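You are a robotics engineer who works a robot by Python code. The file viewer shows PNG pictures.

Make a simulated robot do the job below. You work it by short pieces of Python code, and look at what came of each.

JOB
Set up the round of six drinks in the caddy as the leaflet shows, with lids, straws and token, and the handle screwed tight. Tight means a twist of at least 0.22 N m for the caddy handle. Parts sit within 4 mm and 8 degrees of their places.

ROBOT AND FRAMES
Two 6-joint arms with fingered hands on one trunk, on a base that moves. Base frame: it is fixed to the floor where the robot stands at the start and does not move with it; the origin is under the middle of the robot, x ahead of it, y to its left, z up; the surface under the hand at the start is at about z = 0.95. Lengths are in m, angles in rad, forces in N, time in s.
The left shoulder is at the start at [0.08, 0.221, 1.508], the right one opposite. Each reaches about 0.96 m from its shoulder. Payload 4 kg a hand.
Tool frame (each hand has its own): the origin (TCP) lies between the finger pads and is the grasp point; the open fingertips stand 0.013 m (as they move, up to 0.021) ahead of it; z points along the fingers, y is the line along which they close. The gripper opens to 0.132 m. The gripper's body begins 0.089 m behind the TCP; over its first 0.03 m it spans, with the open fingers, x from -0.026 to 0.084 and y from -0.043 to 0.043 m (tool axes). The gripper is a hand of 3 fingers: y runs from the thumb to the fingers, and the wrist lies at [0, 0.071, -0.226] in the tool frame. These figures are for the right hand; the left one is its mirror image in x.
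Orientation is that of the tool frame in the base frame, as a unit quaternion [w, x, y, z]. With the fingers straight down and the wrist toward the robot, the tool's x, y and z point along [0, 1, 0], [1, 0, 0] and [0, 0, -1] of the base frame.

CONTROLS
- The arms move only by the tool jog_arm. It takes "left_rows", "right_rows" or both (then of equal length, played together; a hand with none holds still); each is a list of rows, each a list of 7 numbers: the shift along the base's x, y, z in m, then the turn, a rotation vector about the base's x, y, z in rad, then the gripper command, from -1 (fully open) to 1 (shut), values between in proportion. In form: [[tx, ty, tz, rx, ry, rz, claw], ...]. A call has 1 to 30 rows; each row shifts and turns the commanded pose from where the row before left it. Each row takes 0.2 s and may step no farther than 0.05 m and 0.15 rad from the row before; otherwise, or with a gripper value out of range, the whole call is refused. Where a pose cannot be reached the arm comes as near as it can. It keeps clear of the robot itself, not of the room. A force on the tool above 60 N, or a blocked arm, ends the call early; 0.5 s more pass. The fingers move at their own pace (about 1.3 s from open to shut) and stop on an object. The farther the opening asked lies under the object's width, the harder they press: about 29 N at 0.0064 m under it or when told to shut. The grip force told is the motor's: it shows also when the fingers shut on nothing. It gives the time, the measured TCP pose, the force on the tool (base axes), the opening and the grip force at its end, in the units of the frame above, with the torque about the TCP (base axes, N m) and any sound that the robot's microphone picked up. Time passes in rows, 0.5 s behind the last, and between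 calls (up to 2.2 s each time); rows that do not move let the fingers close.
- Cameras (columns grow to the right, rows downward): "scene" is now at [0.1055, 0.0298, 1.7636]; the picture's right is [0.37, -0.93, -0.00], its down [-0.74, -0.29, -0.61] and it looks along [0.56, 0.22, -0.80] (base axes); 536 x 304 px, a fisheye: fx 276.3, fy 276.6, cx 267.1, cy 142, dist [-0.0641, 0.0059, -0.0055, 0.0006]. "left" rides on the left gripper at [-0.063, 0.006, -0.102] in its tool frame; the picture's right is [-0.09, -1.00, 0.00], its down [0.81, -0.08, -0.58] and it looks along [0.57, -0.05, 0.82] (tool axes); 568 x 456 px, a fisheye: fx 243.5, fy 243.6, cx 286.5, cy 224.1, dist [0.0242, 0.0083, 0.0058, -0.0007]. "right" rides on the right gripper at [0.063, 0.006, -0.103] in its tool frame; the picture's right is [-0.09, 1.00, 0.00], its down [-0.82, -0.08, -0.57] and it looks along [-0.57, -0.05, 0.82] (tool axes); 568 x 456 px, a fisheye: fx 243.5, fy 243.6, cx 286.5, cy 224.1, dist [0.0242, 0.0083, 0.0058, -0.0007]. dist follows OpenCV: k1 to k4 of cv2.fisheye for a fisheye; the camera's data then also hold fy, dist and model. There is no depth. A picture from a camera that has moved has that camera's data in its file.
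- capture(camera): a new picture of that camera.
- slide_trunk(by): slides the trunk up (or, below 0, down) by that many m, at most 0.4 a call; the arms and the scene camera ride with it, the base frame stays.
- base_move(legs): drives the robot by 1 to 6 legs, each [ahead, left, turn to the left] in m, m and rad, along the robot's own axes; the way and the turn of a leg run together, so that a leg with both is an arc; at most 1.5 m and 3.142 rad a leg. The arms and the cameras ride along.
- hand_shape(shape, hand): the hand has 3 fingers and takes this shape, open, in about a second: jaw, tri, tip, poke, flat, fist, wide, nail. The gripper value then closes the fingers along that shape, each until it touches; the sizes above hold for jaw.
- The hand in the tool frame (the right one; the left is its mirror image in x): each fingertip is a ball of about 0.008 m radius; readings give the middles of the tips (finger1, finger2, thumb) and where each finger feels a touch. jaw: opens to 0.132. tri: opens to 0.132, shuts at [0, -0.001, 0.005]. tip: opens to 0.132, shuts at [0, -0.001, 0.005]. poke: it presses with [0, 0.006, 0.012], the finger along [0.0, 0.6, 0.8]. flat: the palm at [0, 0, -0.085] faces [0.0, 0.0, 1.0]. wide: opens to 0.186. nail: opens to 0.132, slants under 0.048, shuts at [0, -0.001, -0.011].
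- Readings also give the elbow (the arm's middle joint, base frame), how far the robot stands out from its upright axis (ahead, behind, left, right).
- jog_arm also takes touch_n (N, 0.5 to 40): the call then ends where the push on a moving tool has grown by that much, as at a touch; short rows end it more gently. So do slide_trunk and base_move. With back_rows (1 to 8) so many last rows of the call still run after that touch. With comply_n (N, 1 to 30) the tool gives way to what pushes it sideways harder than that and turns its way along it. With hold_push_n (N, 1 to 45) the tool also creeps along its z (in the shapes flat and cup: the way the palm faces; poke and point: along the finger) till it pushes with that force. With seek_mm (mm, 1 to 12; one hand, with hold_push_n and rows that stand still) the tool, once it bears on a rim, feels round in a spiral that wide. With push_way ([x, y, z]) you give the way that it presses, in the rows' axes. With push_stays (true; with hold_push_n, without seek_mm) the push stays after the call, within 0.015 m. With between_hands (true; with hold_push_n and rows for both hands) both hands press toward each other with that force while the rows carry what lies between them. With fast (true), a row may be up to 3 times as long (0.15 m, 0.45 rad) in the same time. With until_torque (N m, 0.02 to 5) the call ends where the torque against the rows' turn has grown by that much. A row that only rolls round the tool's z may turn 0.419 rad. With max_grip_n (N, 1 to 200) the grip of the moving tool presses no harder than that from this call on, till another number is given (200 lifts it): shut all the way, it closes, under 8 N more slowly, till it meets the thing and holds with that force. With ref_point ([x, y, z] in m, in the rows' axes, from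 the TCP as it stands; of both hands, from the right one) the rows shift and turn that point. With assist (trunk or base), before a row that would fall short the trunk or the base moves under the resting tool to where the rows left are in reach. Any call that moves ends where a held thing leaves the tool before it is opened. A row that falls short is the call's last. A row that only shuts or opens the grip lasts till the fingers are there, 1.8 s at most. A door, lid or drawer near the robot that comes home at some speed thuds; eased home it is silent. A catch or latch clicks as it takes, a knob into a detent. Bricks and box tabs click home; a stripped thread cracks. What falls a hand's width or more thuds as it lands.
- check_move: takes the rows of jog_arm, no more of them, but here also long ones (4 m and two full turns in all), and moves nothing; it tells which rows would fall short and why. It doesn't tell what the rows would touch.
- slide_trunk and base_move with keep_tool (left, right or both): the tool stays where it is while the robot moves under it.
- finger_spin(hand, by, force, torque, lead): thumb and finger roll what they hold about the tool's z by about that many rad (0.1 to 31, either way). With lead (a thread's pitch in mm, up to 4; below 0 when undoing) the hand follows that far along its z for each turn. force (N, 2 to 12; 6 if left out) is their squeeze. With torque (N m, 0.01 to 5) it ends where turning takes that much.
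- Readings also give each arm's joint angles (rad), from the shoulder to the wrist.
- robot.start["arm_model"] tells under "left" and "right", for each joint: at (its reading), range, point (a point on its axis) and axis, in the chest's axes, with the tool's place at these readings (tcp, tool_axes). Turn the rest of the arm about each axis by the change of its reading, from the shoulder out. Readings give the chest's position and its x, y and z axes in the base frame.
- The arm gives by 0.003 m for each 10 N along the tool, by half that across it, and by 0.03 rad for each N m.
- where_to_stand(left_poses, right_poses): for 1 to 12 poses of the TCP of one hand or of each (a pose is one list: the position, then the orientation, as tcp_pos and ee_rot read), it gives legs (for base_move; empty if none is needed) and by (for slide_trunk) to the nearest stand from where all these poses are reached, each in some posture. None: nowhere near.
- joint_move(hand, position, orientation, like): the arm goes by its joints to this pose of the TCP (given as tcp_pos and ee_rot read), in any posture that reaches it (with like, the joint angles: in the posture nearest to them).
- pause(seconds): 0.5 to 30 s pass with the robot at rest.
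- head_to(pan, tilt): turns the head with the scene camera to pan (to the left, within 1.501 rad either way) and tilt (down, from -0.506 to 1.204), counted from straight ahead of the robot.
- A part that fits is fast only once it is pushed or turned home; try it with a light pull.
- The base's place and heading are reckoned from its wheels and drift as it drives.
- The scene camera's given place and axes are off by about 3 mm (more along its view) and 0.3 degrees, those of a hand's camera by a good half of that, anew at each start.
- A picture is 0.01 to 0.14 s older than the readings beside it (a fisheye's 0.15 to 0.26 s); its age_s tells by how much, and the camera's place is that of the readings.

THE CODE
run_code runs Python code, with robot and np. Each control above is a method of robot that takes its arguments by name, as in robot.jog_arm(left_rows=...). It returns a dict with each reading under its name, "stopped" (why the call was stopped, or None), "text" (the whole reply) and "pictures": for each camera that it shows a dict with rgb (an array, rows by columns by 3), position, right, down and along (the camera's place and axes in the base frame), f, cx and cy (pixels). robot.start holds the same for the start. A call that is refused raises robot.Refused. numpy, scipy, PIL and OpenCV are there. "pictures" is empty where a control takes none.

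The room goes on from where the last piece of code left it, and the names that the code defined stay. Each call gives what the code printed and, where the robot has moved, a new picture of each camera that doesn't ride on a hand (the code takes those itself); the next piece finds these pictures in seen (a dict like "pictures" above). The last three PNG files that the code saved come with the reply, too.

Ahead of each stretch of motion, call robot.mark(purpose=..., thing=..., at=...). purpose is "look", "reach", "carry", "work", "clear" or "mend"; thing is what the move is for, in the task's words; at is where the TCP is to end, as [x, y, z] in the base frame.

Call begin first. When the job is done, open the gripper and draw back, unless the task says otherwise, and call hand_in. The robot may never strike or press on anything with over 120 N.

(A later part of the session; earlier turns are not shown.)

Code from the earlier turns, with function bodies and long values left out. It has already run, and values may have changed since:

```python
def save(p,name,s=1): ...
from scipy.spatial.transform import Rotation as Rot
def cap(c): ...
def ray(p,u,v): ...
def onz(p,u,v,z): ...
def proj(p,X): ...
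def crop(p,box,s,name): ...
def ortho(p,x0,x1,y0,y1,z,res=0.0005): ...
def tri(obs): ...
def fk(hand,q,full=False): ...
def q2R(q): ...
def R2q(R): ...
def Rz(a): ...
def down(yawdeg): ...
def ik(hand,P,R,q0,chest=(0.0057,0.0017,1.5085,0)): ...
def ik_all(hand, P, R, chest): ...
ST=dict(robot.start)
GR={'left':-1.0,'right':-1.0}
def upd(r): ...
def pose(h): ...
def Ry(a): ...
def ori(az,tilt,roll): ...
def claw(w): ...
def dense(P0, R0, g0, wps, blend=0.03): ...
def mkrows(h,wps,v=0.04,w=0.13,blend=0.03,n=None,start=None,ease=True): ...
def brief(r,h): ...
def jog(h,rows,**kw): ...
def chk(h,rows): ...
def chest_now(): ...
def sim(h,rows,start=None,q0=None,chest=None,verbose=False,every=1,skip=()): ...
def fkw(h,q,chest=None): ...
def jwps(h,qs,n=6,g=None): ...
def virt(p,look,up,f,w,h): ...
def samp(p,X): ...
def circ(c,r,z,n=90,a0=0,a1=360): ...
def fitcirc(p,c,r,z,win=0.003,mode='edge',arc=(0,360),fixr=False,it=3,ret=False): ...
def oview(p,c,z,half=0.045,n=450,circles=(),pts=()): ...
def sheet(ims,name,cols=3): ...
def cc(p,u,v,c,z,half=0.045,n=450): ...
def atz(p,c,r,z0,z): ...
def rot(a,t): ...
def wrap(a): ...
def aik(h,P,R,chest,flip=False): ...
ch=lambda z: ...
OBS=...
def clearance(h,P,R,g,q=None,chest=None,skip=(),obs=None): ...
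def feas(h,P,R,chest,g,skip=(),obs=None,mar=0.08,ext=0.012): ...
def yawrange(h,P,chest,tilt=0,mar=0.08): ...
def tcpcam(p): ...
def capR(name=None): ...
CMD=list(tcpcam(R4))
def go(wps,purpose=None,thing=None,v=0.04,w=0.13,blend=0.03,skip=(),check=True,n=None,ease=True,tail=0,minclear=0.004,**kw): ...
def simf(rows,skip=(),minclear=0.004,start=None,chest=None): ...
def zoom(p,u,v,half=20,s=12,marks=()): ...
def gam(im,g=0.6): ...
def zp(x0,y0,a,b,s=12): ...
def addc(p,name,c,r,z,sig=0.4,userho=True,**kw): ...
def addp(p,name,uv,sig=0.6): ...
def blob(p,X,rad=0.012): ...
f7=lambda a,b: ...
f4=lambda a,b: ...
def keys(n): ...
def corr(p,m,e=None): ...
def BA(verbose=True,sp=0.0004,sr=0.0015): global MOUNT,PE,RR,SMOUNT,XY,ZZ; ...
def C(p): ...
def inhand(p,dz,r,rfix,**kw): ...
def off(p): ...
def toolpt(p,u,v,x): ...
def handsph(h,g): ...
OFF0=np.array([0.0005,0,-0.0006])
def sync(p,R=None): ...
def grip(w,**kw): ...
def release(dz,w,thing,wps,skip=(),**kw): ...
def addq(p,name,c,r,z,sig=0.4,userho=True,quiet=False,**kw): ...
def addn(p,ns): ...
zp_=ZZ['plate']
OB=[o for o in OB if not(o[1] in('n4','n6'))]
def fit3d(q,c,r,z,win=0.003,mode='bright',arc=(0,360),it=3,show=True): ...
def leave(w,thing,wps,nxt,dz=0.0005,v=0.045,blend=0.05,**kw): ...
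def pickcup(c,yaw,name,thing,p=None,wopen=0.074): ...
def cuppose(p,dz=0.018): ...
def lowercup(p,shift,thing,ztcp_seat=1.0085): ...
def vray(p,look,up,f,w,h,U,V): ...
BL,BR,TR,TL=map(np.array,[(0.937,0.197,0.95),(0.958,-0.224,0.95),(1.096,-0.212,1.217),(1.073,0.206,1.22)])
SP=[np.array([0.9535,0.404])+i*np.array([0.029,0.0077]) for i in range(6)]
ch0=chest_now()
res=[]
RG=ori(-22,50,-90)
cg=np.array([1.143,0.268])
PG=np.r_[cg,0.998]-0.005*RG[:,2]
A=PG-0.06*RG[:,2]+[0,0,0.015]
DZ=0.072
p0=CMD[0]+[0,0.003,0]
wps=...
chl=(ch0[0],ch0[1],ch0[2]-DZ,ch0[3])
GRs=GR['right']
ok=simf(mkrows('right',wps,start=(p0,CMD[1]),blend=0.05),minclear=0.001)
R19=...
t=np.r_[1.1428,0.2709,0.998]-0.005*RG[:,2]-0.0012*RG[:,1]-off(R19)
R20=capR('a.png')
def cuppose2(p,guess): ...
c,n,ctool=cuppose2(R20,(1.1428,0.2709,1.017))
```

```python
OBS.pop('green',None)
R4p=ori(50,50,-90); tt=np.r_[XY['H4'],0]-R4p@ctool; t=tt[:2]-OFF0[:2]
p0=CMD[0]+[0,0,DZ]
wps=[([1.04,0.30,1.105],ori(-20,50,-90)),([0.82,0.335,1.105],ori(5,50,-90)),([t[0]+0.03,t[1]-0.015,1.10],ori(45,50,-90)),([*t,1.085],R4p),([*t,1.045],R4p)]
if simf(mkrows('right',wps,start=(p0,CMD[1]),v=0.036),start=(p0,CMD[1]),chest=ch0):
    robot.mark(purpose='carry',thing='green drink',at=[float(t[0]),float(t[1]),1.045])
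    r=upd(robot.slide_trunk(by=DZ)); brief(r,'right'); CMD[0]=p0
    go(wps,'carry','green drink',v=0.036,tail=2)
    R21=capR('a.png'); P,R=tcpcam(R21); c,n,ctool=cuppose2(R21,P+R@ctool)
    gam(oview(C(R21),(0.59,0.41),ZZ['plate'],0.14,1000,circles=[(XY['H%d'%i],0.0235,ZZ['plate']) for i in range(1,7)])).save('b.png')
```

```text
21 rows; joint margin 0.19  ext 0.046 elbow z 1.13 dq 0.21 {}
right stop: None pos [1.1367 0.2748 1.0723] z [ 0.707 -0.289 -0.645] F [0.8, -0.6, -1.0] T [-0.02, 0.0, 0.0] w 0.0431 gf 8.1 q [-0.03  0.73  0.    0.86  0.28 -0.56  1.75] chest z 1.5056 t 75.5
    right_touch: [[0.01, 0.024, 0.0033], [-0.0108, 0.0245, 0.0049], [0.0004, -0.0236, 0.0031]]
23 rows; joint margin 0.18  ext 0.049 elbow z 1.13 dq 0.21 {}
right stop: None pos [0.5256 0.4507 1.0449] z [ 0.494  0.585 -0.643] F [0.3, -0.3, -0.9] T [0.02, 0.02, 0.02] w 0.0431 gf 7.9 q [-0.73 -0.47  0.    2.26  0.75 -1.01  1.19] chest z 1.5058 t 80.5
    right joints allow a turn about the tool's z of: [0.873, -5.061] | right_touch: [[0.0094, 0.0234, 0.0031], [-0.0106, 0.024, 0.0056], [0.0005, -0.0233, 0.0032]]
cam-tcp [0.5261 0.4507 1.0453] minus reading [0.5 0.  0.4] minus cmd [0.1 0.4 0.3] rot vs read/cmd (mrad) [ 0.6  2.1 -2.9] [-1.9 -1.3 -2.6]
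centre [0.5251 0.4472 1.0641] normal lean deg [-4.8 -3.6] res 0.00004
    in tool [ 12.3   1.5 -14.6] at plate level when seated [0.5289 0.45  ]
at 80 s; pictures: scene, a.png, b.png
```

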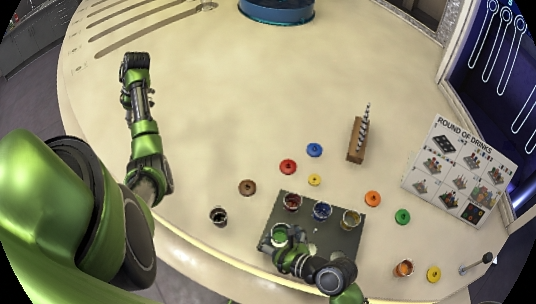

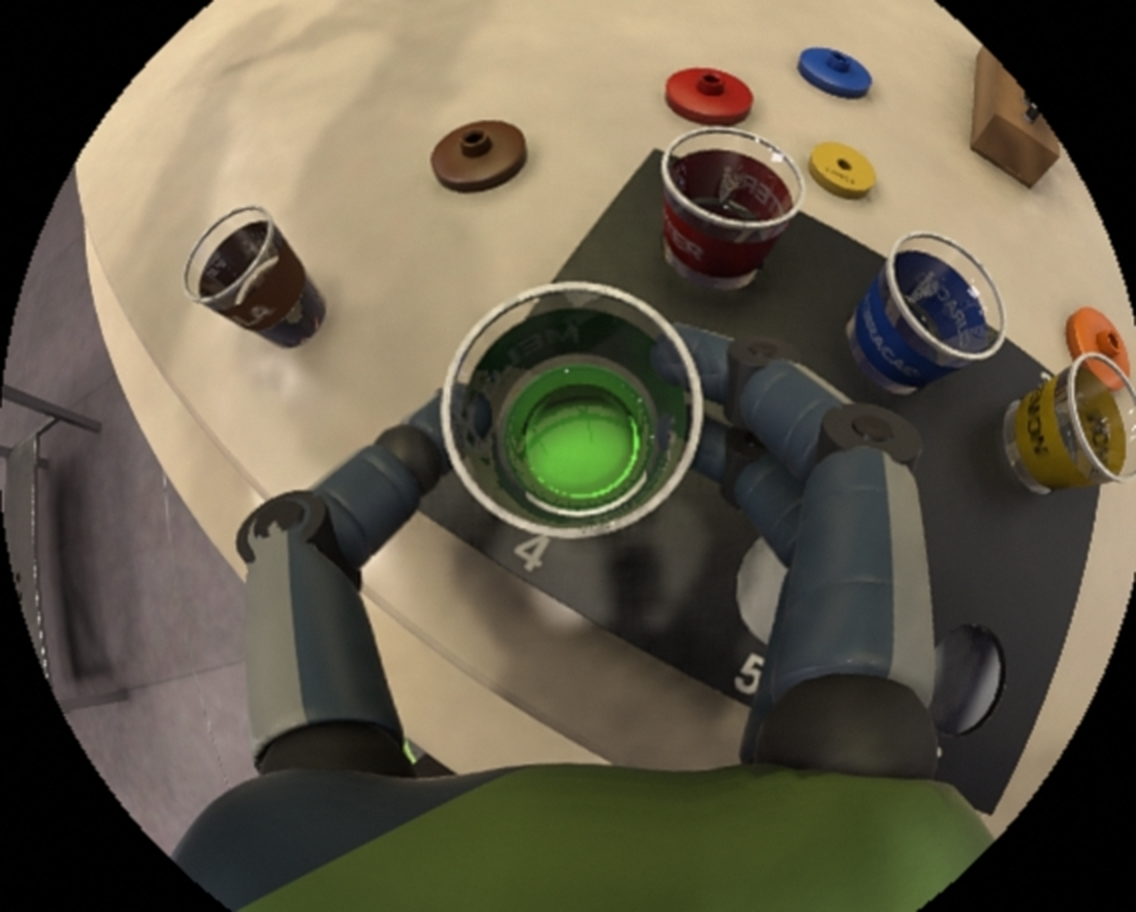

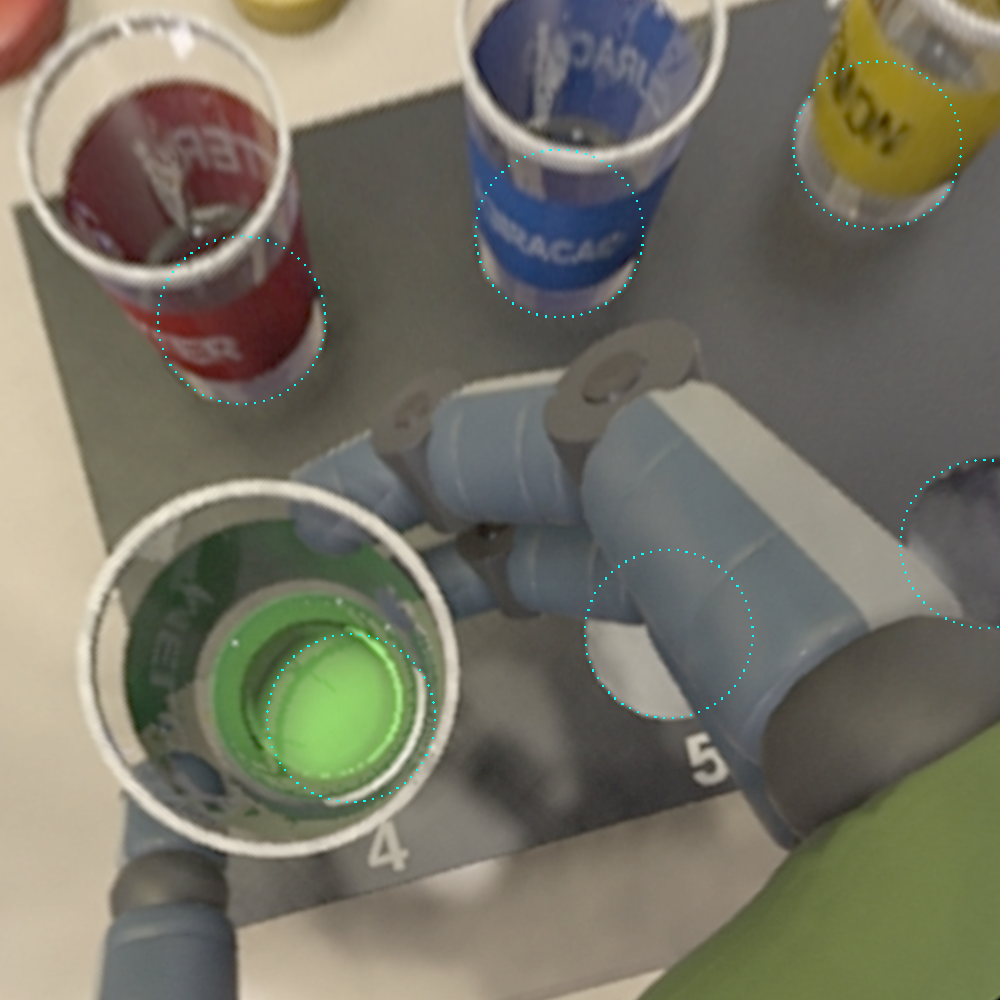

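```python
q=C(R21)
print(fitcirc(q,XY['H5'],0.0235,zp_,win=0.002,arc=(95,190),fixr=True),XY['H5']); print(fitcirc(q,XY['H6'],0.0235,zp_,win=0.002,arc=(0,110),fixr=True),XY['H6'])
for i in (1,2): fit3d(q,fitcirc(q,XY['H%d'%i],0.0272,1.027,mode='bright')[0],0.0272,1.027,win=0.002)
print('cola',addq(R21,'rim_cola0',(0.479,0.639),0.0272,1.0165,win=0.004,mode='bright'))
P,R=tcpcam(R21); Q=Rot.align_vectors([[0,0,1]],[n])[0].as_matrix(); b=c-0.045*n
Rn=Q@CMD[1]; Pn=np.r_[XY['H4'],b[2]-0.006]+Q@(P-b); seat=Pn[2]-(b[2]-0.006+0.045-1.027); print(Pn,'seat tcp z',seat)
go([(Pn-off(R21),Rn)],'carry','green drink',v=0.01,w=0.04,tail=1)
R22=capR(); P,R=tcpcam(R22); c,n,ctool=cuppose2(R22,P+R@ctool)
print(fitcirc(C(R22),XY['H5'],0.0235,zp_,win=0.002,arc=(95,190),fixr=True),XY['H5'])
gam(oview(C(R22),(0.57,0.41),ZZ['plate'],0.12,900,circles=[(XY['H%d'%i],0.0235,ZZ['plate']) for i in range(1,7)]+[(c-0.0663*n,0.021,c[2]-0.0663)])).save('b.png')
```

```text
(array([0.5521, 0.3624]), 0.0235, np.float64(8.071157780415936e-05)) [0.5524 0.3626]
(array([0.5783, 0.2724]), 0.0235, np.float64(0.0002423220578340237)) [0.5775 0.2742]
centre [0.6425 0.4838 1.0275] normal lean deg [0.  0.3] res 0.00005
centre [0.6671 0.3929 1.0276] normal lean deg [ 0. -0.] res 0.00005
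rim_cola0 [0.4735 0.6403] r 0.0276 res 0.00019 d [-5.5  1.3]
cola (array([0.4735, 0.6403]), np.float64(0.027601832932205632), np.float64(0.0001864720883052954))
[0.5282 0.4538 1.0393] seat tcp z 1.0079922045076886
6 rows; joint margin 0.32  ext 0.337 elbow z 1.15 dq 0.03 {}
right stop: None pos [0.5286 0.4541 1.0394] z [ 0.436  0.54  -0.72 ] F [0.5, -0.8, -0.4] T [-0.01, -0.04, -0.02] w 0.0429 gf 7.9 q [-0.7  -0.41  0.    2.25  0.74 -1.14  1.3 ] chest z 1.5058 t 81.8
    right joints allow a turn about the tool's z of: [0.873, -4.887] | right_touch: [[0.01, 0.023, 0.0027], [-0.0112, 0.0238, 0.0048], [0.0, -0.023, 0.003]]
cam-tcp [0.5301 0.4548 1.038 ] minus reading [ 1.5  0.7 -1.4] minus cmd [ 1.9  1.4 -1.1] rot vs read/cmd (mrad) [ 2.1 -1.3  1.6] [-1.8 -0.4 -1.7]
centre [0.5306 0.4525 1.0569] normal lean deg [-0.7 -0.5] res 0.00006
    in tool [ 12.1   1.5 -14.7] at plate level when seated [0.5311 0.4529]
(array([0.5535, 0.364 ]), 0.0235, np.float64(7.964854261062124e-05)) [0.5524 0.3626]
at 82 s; pictures: scene, b.png
```

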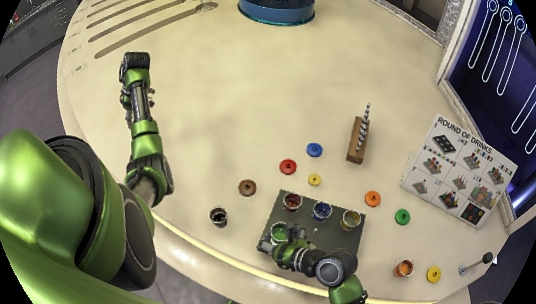

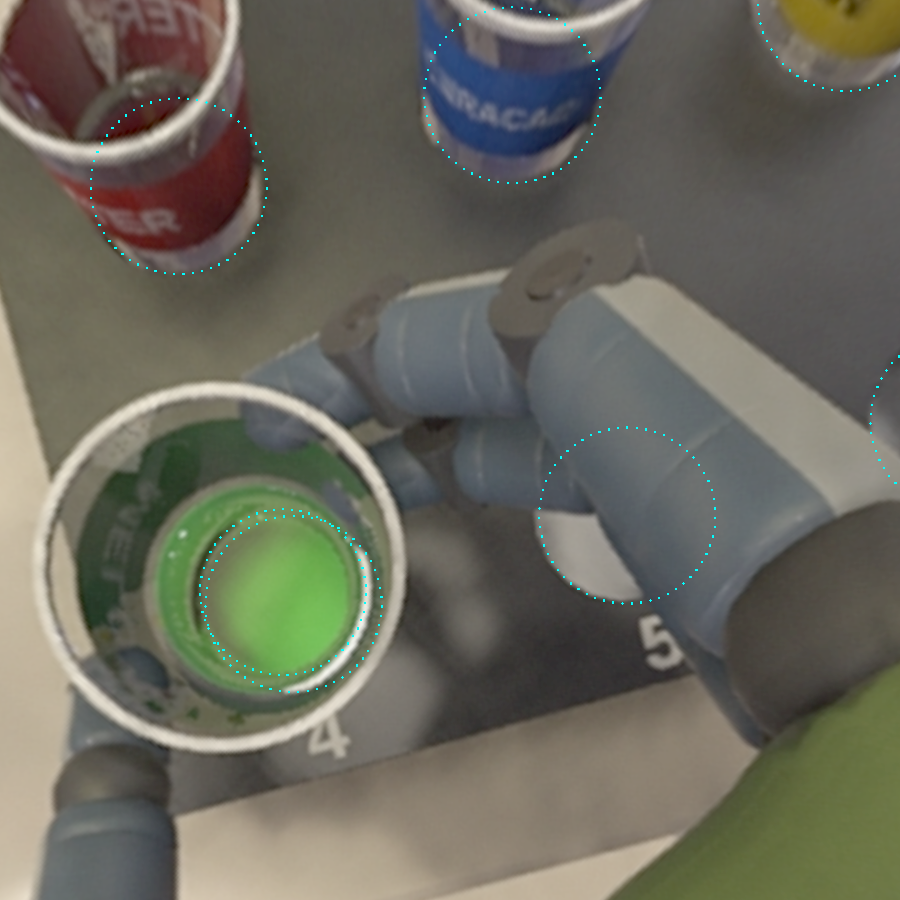

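```python
R23=lowercup(R22,np.array([-0.0011,0.0001]),'green drink',1.008); save(R23,'a.png',2)
P,R=tcpcam(R23); c,n,ctool=cuppose2(R23,P+R@ctool)
for i in (1,2): fit3d(C(R23),fitcirc(C(R23),XY['H%d'%i],0.0272,1.027,mode='bright')[0],0.0272,1.027,win=0.002)
```

```text
right stop: stopped in row 11 (right hand): the force on the tool changed by as much as was asked; the commanded pose now lies on the row's line, as far along as the tool got pos [0.5271 0.4551 1.0097] z [ 0.436  0.54  -0.72 ] F [0.3, -1.3, 0.2] T [-0.04, -0.01, -0.01] w 0.043 gf 8.2 q [-0.7  -0.42  0.    2.17  0.77 -1.07  1.23] chest z 1.5057 t 84.5
    right joints allow a turn about the tool's z of: [0.873, -4.887] | stopped in row 11 (right hand): the force on the tool changed by as much as was asked; the commanded pose now lies on the row's line, as far along as the tool got | right_touch: [[0.0096, 0.0233, 0.0033], [-0.0114, 0.0247, 0.0047], [-0.0003, -0.0231, 0.0035]]
cam-tcp [0.5283 0.4532 1.0092] minus reading [ 1.2 -1.9 -0.5] minus cmd [ 1.3 -0.4  5.6] rot vs read/cmd (mrad) [ 0.3 -2.4  0.3] [-3.7 -1.5 -2.9]
centre [0.5289 0.4511 1.0286] normal lean deg [ 0.4 -1.2] res 0.00004
    in tool [ 12.7   1.4 -14.8] at plate level when seated [0.5286 0.4521]
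centre [0.643  0.4831 1.0275] normal lean deg [0. 0.] res 0.00006
centre [0.6684 0.392  1.0242] normal lean deg [0.3 0.3] res 0.00018
at 84 s; pictures: scene, a.png
```

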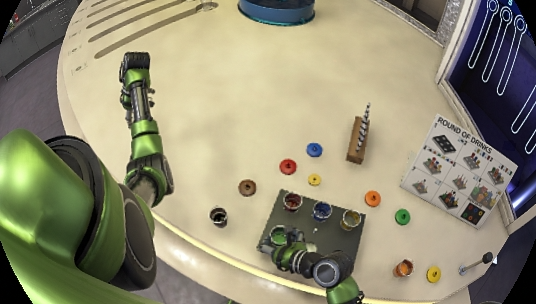

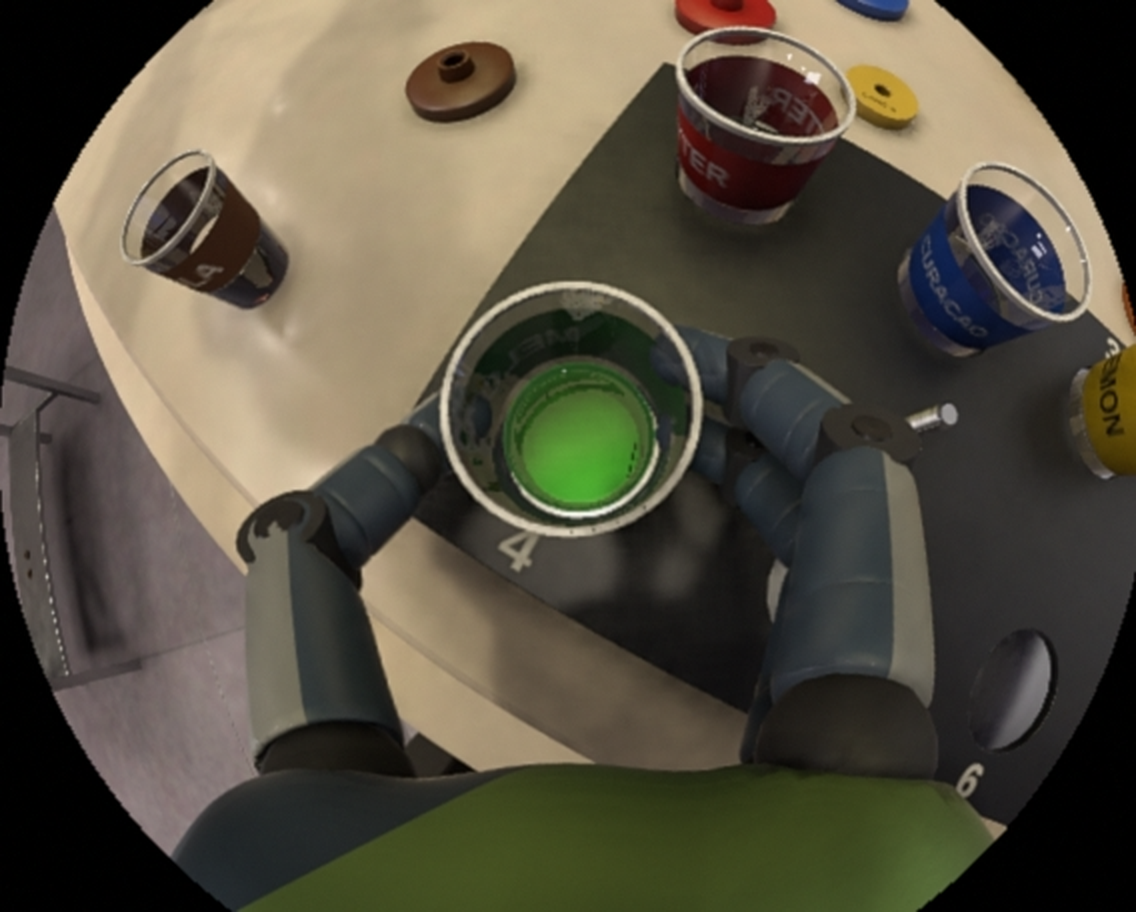

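```python
OBS['green']=(*XY['H4'],0.028,1.028); cco=(0.474,0.640); OBS['cola']=(*cco,0.028,1.017)
ob2=dict(OBS); ob2['cola']=(*XY['H6'],0.028,1.028); ob2.pop('orange')
for yaw in (-105,-110,-113,-116):
    print(yaw,[(lambda f: f and (round(f[0],3),round(f[1][1],2)))(feas('right',[*XY['H5'],z],down(yaw),chest_now(),claw(0.066),obs=ob2)) for z in (1.008,1.09)])
p0=CMD[0].copy(); zt=CMD[1][:,2]
wps=[(p0-0.012*zt+[0,0,0.055],CMD[1],claw(0.068)),([0.495,0.57,1.10],ori(70,15,-125),claw(0.076)),([*cco,1.08],down(-65)),([*cco,1.05],down(-65))]
if leave(0.068,'green drink',wps,'cola drink',dz=0.001,blend=0.03):
    R24=capR('a.png'); fc=addq(R24,'rim_cola0',cco,0.0272,1.0165,win=0.004,mode='bright'); fit3d(C(R24),fc[0],0.0272,1.0165)
```

```text
-105 [(np.float64(0.006), np.float64(0.33)), (np.float64(0.054), np.float64(0.16))]
-110 [(np.float64(0.009), np.float64(0.23)), (np.float64(0.054), np.float64(0.15))]
-113 [(np.float64(0.011), np.float64(0.17)), (np.float64(0.055), np.float64(0.12))]
-116 [(np.float64(0.014), np.float64(0.11)), None]
11 rows; joint margin 0.25  ext 0.169 elbow z 1.13 dq 0.22 {'cola': (0.025, 10), 'green': (0.005, 0)}
right stop: None pos [0.5277 0.4535 1.0073] z [ 0.437  0.541 -0.719] F [-0.1, 0.5, -0.6] T [-0.03, 0.01, 0.02] w 0.0672 gf 0.1 q [-0.7  -0.42  0.    2.16  0.77 -1.06  1.22] chest z 1.5058 t 86.6
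    right joints allow a turn about the tool's z of: [0.873, -4.887]
right stop: None pos [0.4732 0.6416 1.0482] z [-0.005 -0.003 -1.   ] F [0.5, -0.5, 0.7] T [-0.02, -0.02, -0.01] w 0.0747 gf 0.0 q [-1.01  0.37  0.    1.63  0.46 -1.45  2.47] chest z 1.5058 t 89.3
    right joints allow a turn about the tool's z of: [0.524, -1.047]
cam-tcp [0.4731 0.6413 1.049 ] minus reading [-0.1 -0.3  0.8] minus cmd [-0.9  1.3 -1. ] rot vs read/cmd (mrad) [ 1.5 -0.9 -2.9] [-1.8  4.5 -3.6]
rim_cola0 [0.4734 0.6381] r 0.0278 res 0.00104 d [-0.6 -1.9]
centre [0.4721 0.6339 1.0132] normal lean deg [ 4.1 -8.6] res 0.00020
at 89 s; pictures: scene, a.png
```

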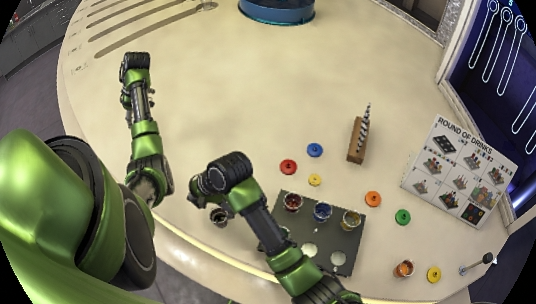

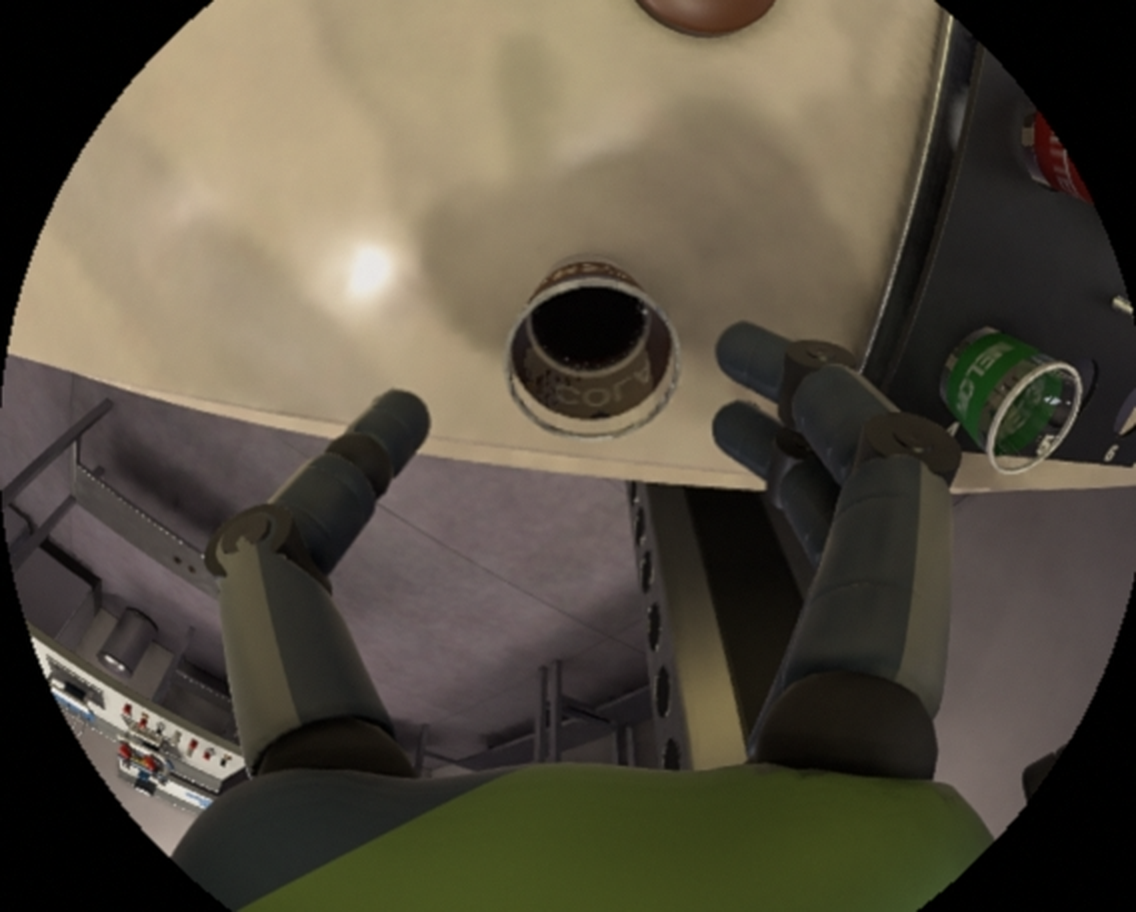

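```python
OB.pop()
def findrim(p,guess,z,r=0.0273,spread=0.004,**kw):
    q=C(p); best=None
    for dx in (-spread,0,spread):
        for dy in (-spread,0,spread):
            f=fitcirc(q,np.array(guess[:2])+[dx,dy],r,z,win=0.003,mode='bright',it=4,**kw)
            if abs(f[1]-r)<0.0012 and (best is None or f[2]<best[2]): best=f
    return best
fc=findrim(R24,cco,1.0165); print(fc); fit3d(C(R24),fc[0],0.0272,1.0165,win=0.002)
oview(C(R24),cco,1.0165,circles=[(fc[0],fc[1],1.0165)]).save('a.png')
```

```text
(array([0.4726, 0.6335]), np.float64(0.027449222552011737), np.float64(0.00020189529445927695))
centre [0.4725 0.6335 1.0161] normal lean deg [ 1.8 -0.3] res 0.00015
at 89 s; pictures: a.png
```

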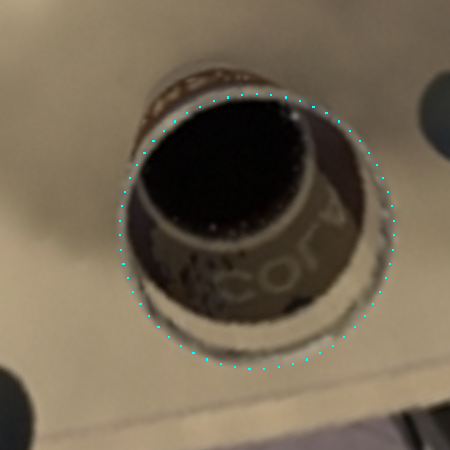

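```python
OBS['cola']=(0.4727,0.6338,0.028,1.017)
if pickcup((0.4727,0.6338),-65,'cola','cola drink',R24):
    R25=capR(); c,n=cuppose(R25); P,R=tcpcam(R25); ct=R.T@(c-P)
    p0=CMD[0].copy(); t=XY['H6']-OFF0[:2]-(down(-120)@[ct[0],ct[1],0])[:2]
    go([([p0[0]+0.003,p0[1]-0.006,1.097],down(-67)),([0.545,0.42,1.099],down(-93)),([t[0]-0.003,t[1]+0.015,1.095],down(-117)),([*t,1.07],down(-120)),([*t,1.042],down(-120))],'carry','cola drink',v=0.036,blend=0.025,tail=2)
    R26=capR('a.png'); c,n=cuppose(R26)
    print(fitcirc(C(R26),XY['H6'],0.0235,zp_,win=0.003,arc=(-120,30),fixr=True),XY['H6'])
    gam(oview(C(R26),(0.60,0.32),ZZ['plate'],0.14,1000,circles=[(XY['H%d'%i],0.0235,ZZ['plate']) for i in range(1,7)])).save('b.png')
```

```text
4 rows; joint margin 0.55  ext 0.153 elbow z 1.16 dq 0.04 {}
right stop: None pos [0.4705 0.6345 0.9999] z [-0.004 -0.001 -1.   ] F [-0.3, 0.7, 0.6] T [-0.04, 0.0, 0.03] w 0.0734 gf 0.0 q [-1.01  0.31  0.    1.56  0.46 -1.34  2.42] chest z 1.5058 t 90.5
    right joints allow a turn about the tool's z of: [0.524, -1.222]
right stop: None pos [0.47   0.6342 1.0002] z [-0.004 -0.001 -1.   ] F [0.4, 0.4, -0.4] T [-0.02, -0.02, -0.01] w 0.0425 gf 7.9 q [-1.01  0.31  0.    1.56  0.46 -1.34  2.42] chest z 1.5058 t 91.9
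    right joints allow a turn about the tool's z of: [0.524, -1.222] | right_touch: [[0.009, 0.025, 0.0049], [-0.0081, 0.0228, 0.0044], [0.0003, -0.0227, 0.0036]]
cam-tcp [0.472  0.6352 0.9993] minus reading [ 2.   1.  -0.9] minus cmd [-0.5  1.4 -1.9] rot vs read/cmd (mrad) [ 0.3 -0.  -1.4] [-0.6  3.9 -2.1]
centre [0.4733 0.634  1.0141] normal lean deg [ 0.4 -0.2] res 0.00014
    in tool [  0.6   1.6 -14.7] [0.  0.3] at plate level when seated [0.473  0.6341]
18 rows; joint margin 0.08 (12, array([-0.38, -0.23,  2.49,  0.33, -1.63,  2.75])) ext 0.163 elbow z 1.13 dq 0.11 {}
right stop: None pos [0.5769 0.2757 1.0404] z [-0.002  0.001 -1.   ] F [-0.3, -0.1, -0.5] T [-0.02, 0.03, 0.0] w 0.0419 gf 7.8 q [-0.28 -0.37  0.    2.42  0.33 -1.43  2.68] chest z 1.5057 t 95.6
    right joints allow a turn about the tool's z of: [0.175, -0.873] | right_touch: [[0.0085, 0.0251, 0.0051], [-0.0081, 0.0231, 0.0048], [-0.0004, -0.0226, 0.0027]]
cam-tcp [0.5774 0.2752 1.0407] minus reading [ 0.5 -0.5  0.3] minus cmd [ 0.1 -0.7 -1.3] rot vs read/cmd (mrad) [-1.3  0.5  1.5] [-0.8  2.4  5.6]
centre [0.5779 0.2728 1.0608] normal lean deg [-1.4  0.8] res 0.00008
    in tool [  1.6   2.  -20.1] [-1.7  0.1] at plate level when seated [0.579  0.2721]
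(array([0.5767, 0.2731]), 0.0235, np.float64(0.00011898320029737029)) [0.5775 0.2742]
at 96 s; pictures: scene, a.png, b.png
```

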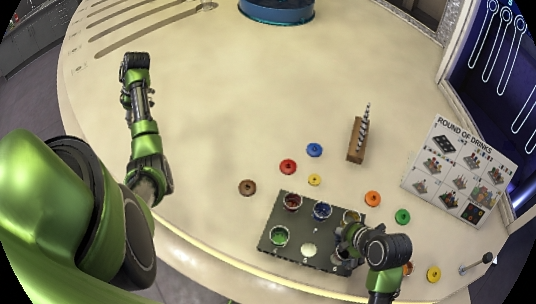

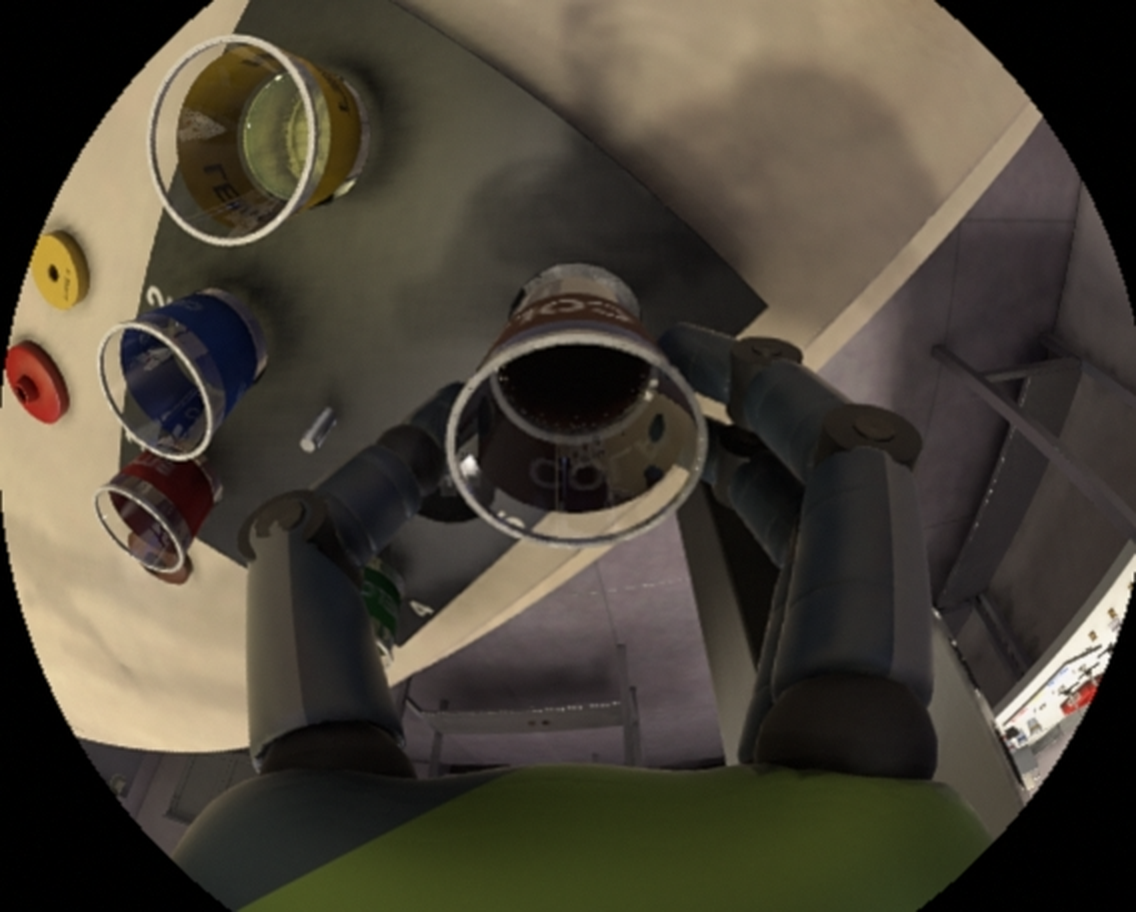

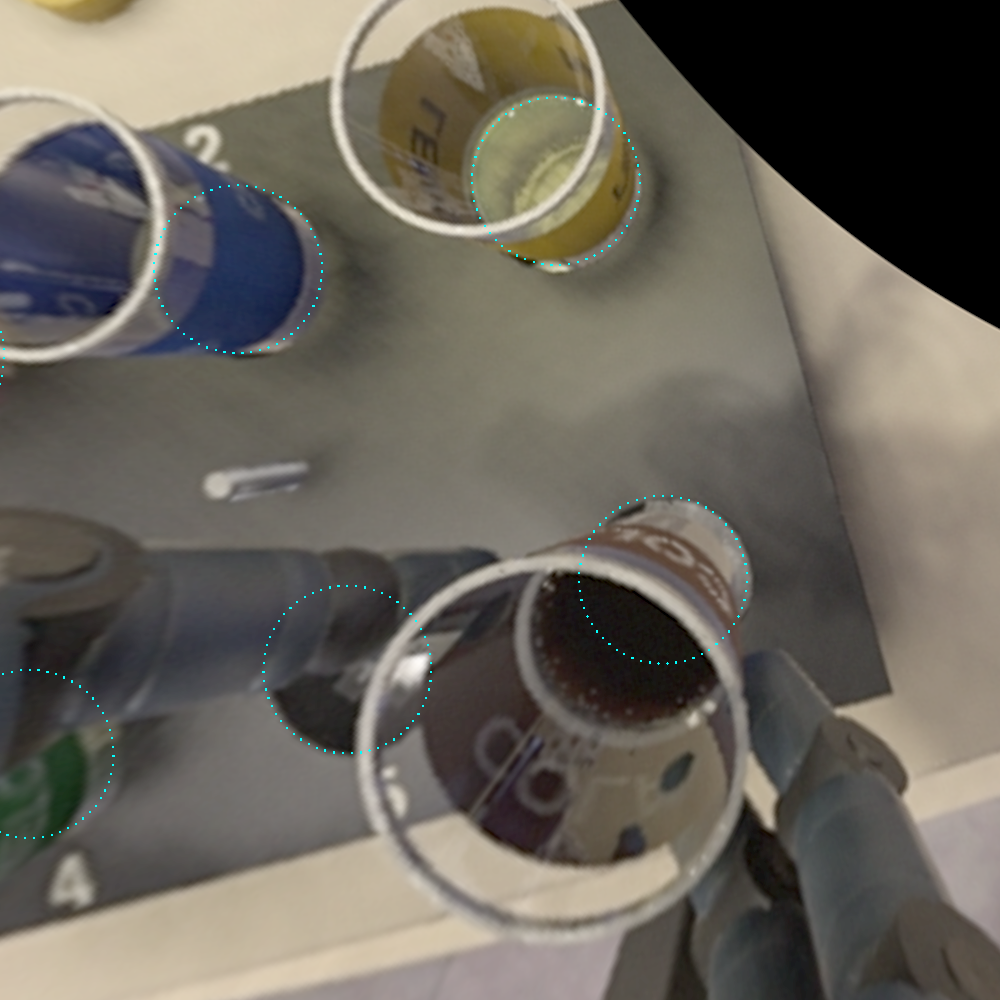

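```python
R27=lowercup(R26,np.array([0.0,0.0]),'cola drink',1.0085); save(R27,'a.png',2)
c,n=cuppose(R27)
for i in (2,3):
    f=findrim(R27,XY['H%d'%i],1.027,spread=0.002); print(f); fit3d(C(R27),f[0],0.0272,1.027,win=0.002)
```

```text
right stop: stopped in row 11 (right hand): the force on the tool changed by as much as was asked; the commanded pose now lies on the row's line, as far along as the tool got pos [0.5766 0.2762 1.0085] z [-0.002  0.001 -1.   ] F [-1.1, -0.8, -1.0] T [-0.01, 0.05, 0.02] w 0.0419 gf 7.9 q [-0.29 -0.4   0.    2.34  0.34 -1.32  2.65] chest z 1.5056 t 98.5
    right joints allow a turn about the tool's z of: [0.175, -1.047] | stopped in row 11 (right hand): the force on the tool changed by as much as was asked; the commanded pose now lies on the row's line, as far along as the tool got | right_touch: [[0.008, 0.0254, 0.0045], [-0.0076, 0.0226, 0.0038], [0.0004, -0.0225, 0.003]]
cam-tcp [0.5772 0.276  1.0079] minus reading [ 0.6 -0.2 -0.6] minus cmd [-0.1  0.   3.6] rot vs read/cmd (mrad) [-0.6 -0.4  0.3] [-0.1  1.5  6.3]
centre [0.5778 0.2735 1.0286] normal lean deg [-1.2  0.7] res 0.00008
    in tool [  1.8   1.9 -20.7] [-1.4  0. ] at plate level when seated [0.5787 0.2729]
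(array([0.6651, 0.3961]), np.float64(0.027207660716166267), np.float64(6.142657430419432e-05))
centre [0.665  0.3957 1.0272] normal lean deg [0.1 0.1] res 0.00007
(array([0.6905, 0.3052]), np.float64(0.02727311365592974), np.float64(0.0001463136321904427))
centre [0.6895 0.3037 1.0288] normal lean deg [0.4 1.1] res 0.00011
at 98 s; pictures: scene, a.png
```

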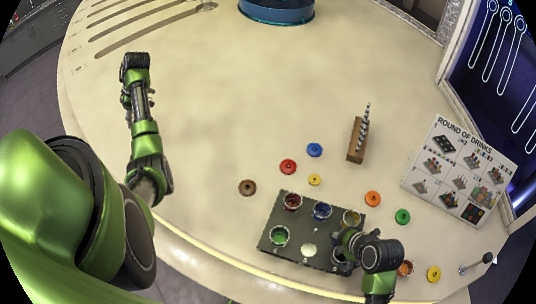

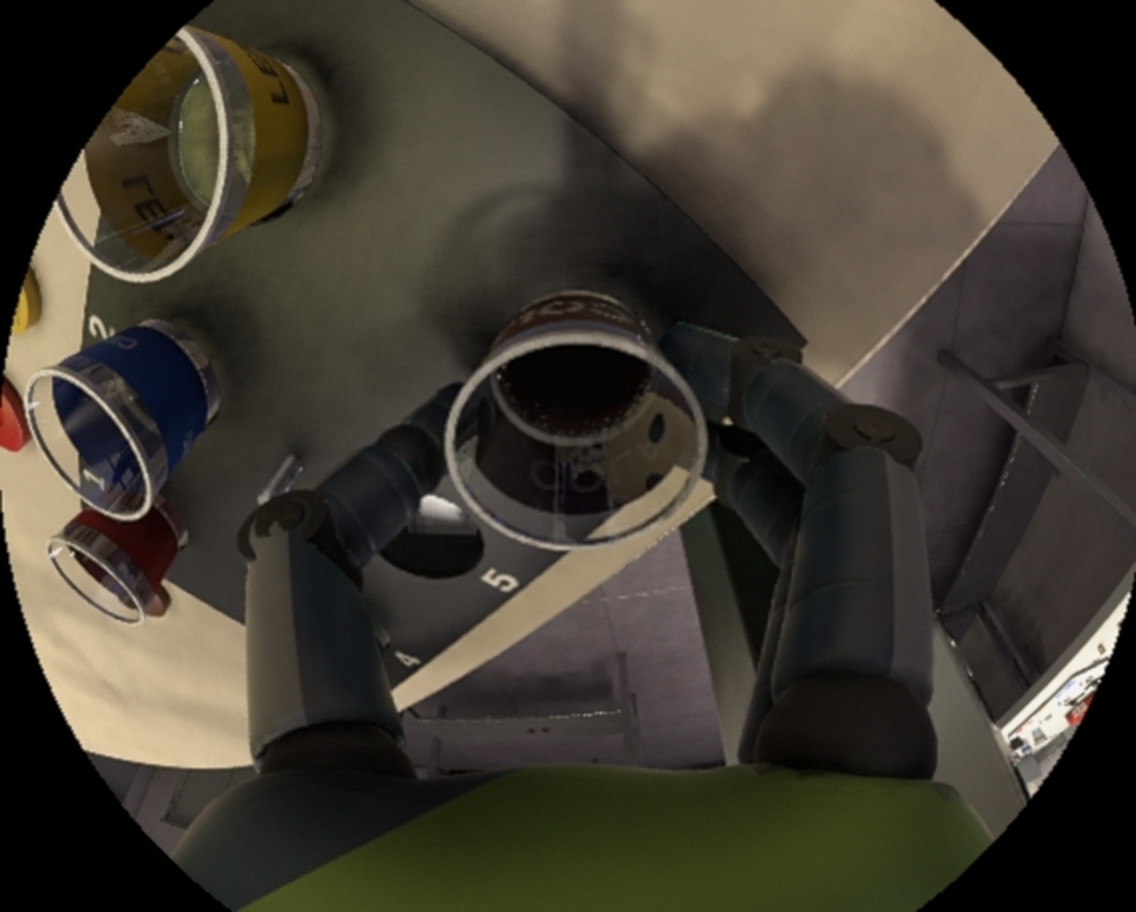

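```python
OBS['cola']=(*XY['H6'],0.028,1.028); co=XY['rim_orange']
p0=CMD[0].copy()
wps=[([p0[0],p0[1],1.065],down(-120),claw(0.068)),([co[0]-0.004,co[1]+0.02,1.062],down(-156),claw(0.076)),([*co,1.04],down(-160))]
if leave(0.068,'cola drink',wps,'orange drink',dz=0.001,blend=0.02,v=0.04):
    R28=capR('a.png'); fo=findrim(R28,co,1.0165,spread=0.002); print(fo)
```

```text
9 rows; joint margin 0.07 (3, array([-0.  , -0.37,  2.49,  0.35, -1.51,  2.67])) ext 0.382 elbow z 1.14 dq 0.14 {'orange': (0.017, 8), 'cola': (0.006, 0)}
right stop: None pos [0.5757 0.2759 1.0078] z [ 0. -0. -1.] F [0.7, -0.1, 0.5] T [0.03, 0.01, 0.01] w 0.0669 gf 0.1 q [-0.29 -0.4   0.    2.34  0.34 -1.32  2.64] chest z 1.5057 t 99.8
    right joints allow a turn about the tool's z of: [0.175, -1.047]
right stop: None pos [0.6412 0.0682 1.0397] z [ 0.002  0.003 -1.   ] F [0.2, 0.2, -0.1] T [0.01, 0.02, -0.03] w 0.0748 gf 0.1 q [ 0.5  -0.34  0.    2.4   0.38 -1.45  2.61] chest z 1.5057 t 102.1
    right joints allow a turn about the tool's z of: [0.349, -0.873]
cam-tcp [0.6432 0.0685 1.0381] minus reading [ 2.   0.3 -1.6] minus cmd [ 1.2  0.2 -1.9] rot vs read/cmd (mrad) [-2.4 -0.1 -2.2] [ 0.9 -2.4  2.5]
(array([0.6441, 0.0673]), np.float64(0.027062649325840165), np.float64(0.00012292938003192165))
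at 102 s; pictures: scene, a.png
```

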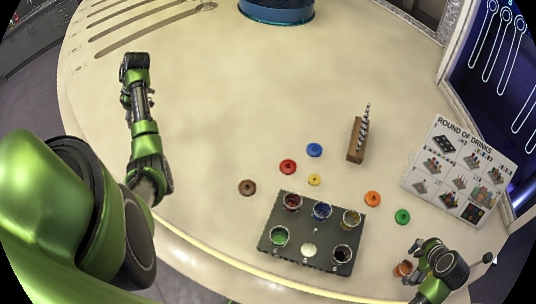

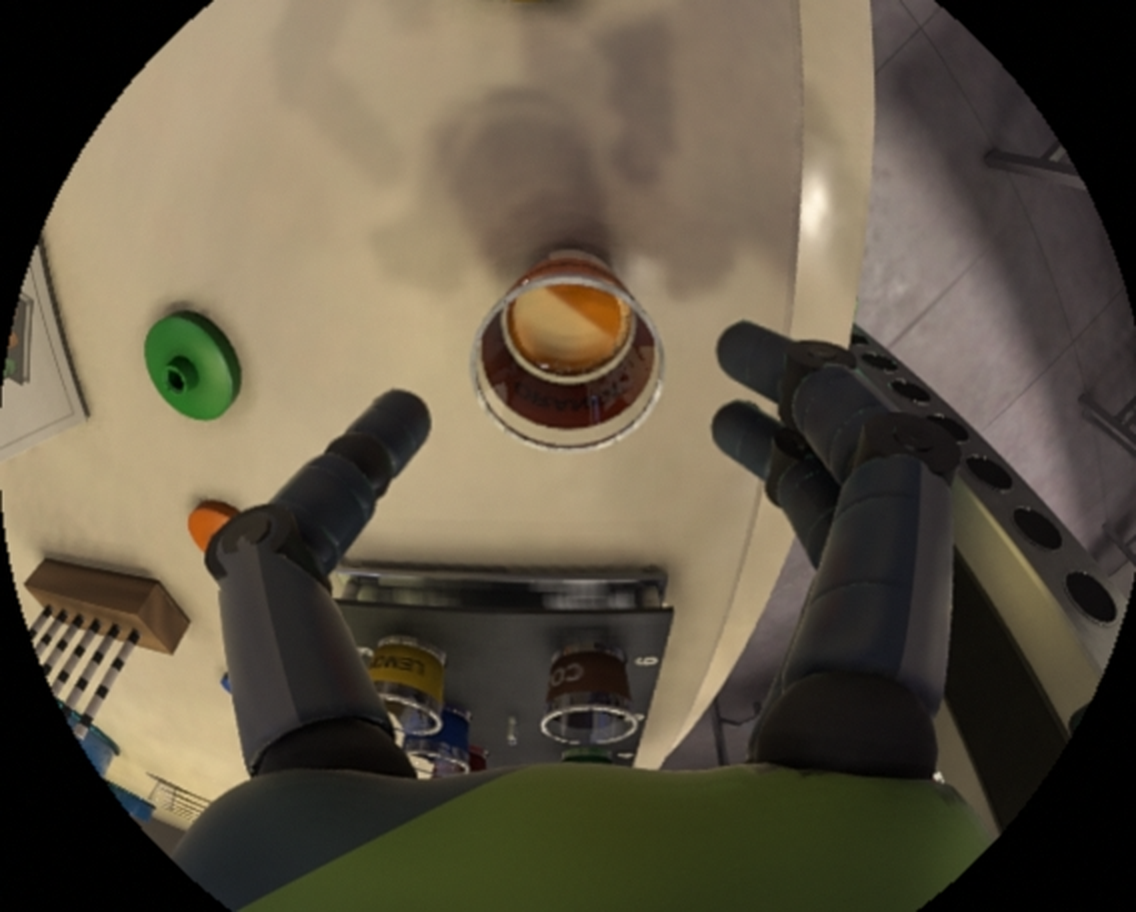

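```python
if pickcup(fo[0],-160,'orange','orange drink',R28):
    R29=capR(); c,n=cuppose(R29); P,R=tcpcam(R29); ct=R.T@(np.r_[atz(C(R29),c[:2],0.027,c[2],P[2]+0.0172)[0],P[2]+0.0172]-P); print(ct)
    p0=CMD[0].copy(); t=XY['H5']-OFF0[:2]-(down(-112)@[ct[0],ct[1],0])[:2]
    go([([p0[0]+0.008,p0[1]+0.01,1.07],down(-158)),([0.648,0.21,1.097],down(-136)),([t[0]+0.008,t[1]-0.01,1.097],down(-110)),([*t,1.075],down(-112)),([*t,1.042],down(-112))],'carry','orange drink',v=0.036,blend=0.02,tail=2)
    R30=capR('a.png'); c,n=cuppose(R30); P,R=tcpcam(R30); print('at known height',atz(C(R30),c[:2],0.027,c[2],P[2]+0.0175)[0])
    print(fitcirc(C(R30),XY['H5'],0.0235,zp_,win=0.003,arc=(-110,30),fixr=True),XY['H5'])
    gam(oview(C(R30),(0.58,0.37),ZZ['plate'],0.14,1000,circles=[(XY['H%d'%i],0.0235,ZZ['plate']) for i in range(1,7)])).save('b.png')
```

```text
4 rows; joint margin 0.20  ext 0.355 elbow z 1.14 dq 0.04 {}
right stop: None pos [0.6441 0.0698 1.0012] z [ 0.001  0.002 -1.   ] F [0.2, 0.5, -0.4] T [0.0, 0.01, 0.02] w 0.0742 gf 0.1 q [ 0.5  -0.37  0.    2.3   0.39 -1.34  2.56] chest z 1.5057 t 103.4
    right joints allow a turn about the tool's z of: [0.349, -1.047]
right stop: None pos [0.6441 0.0698 1.0013] z [ 0.001  0.002 -1.   ] F [-0.5, 0.2, 0.4] T [-0.02, 0.0, 0.01] w 0.0434 gf 8.3 q [ 0.5  -0.37  0.    2.3   0.39 -1.34  2.56] chest z 1.5057 t 105.0
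    right joints allow a turn about the tool's z of: [0.349, -1.047] | right_touch: [[0.01, 0.0234, 0.0045], [-0.0099, 0.0242, 0.0038], [0.0016, -0.0233, 0.0026]]
cam-tcp [0.6456 0.0685 1.001 ] minus reading [ 1.5 -1.3 -0.3] minus cmd [ 1.3  0.5 -1.2] rot vs read/cmd (mrad) [-0.4 -0.1 -2.8] [ 1.2 -1.2  1.9]
centre [0.6435 0.0682 1.0176] normal lean deg [-0.7 -0.6] res 0.00008
    in tool [ -0.4   2.1 -16.7] [0.3 0.7] at plate level when seated [0.644  0.0686]
[-0.      0.0021 -0.0172]
16 rows; joint margin 0.10 (7, array([-0.17, -0.2 ,  2.47,  0.31, -1.64,  2.76])) ext 0.363 elbow z 1.13 dq 0.11 {'cola': (0.028, 15)}
right stop: None pos [0.5534 0.3647 1.0409] z [-0.002 -0.002 -1.   ] F [-0.6, -0.7, -0.5] T [-0.03, 0.0, 0.0] w 0.0429 gf 7.6 q [-0.6  -0.24  0.    2.33  0.22 -1.42  2.84] chest z 1.5057 t 108.3
    right joints allow a turn about the tool's z of: [0.0, -1.047] | right_touch: [[0.0097, 0.0247, 0.0045], [-0.01, 0.0234, 0.0054], [0.0009, -0.0222, 0.0029]]
cam-tcp [0.553  0.3643 1.0392] minus reading [-0.4 -0.4 -1.7] minus cmd [ 0.3 -0.3 -2.8] rot vs read/cmd (mrad) [ 1.1 -1.2 -1.6] [-0.5  1.2  2.1]
centre [0.5521 0.3627 1.0572] normal lean deg [-2.1  0.7] res 0.00011
    in tool [ -0.2   1.9 -18.1] [-2.3  0.2] at plate level when seated [0.5538 0.3621]
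at known height [0.5518 0.3628]
(array([0.5523, 0.3618]), 0.0235, np.float64(0.00018205695174245903)) [0.5524 0.3626]
at 108 s; pictures: scene, a.png, b.png
```

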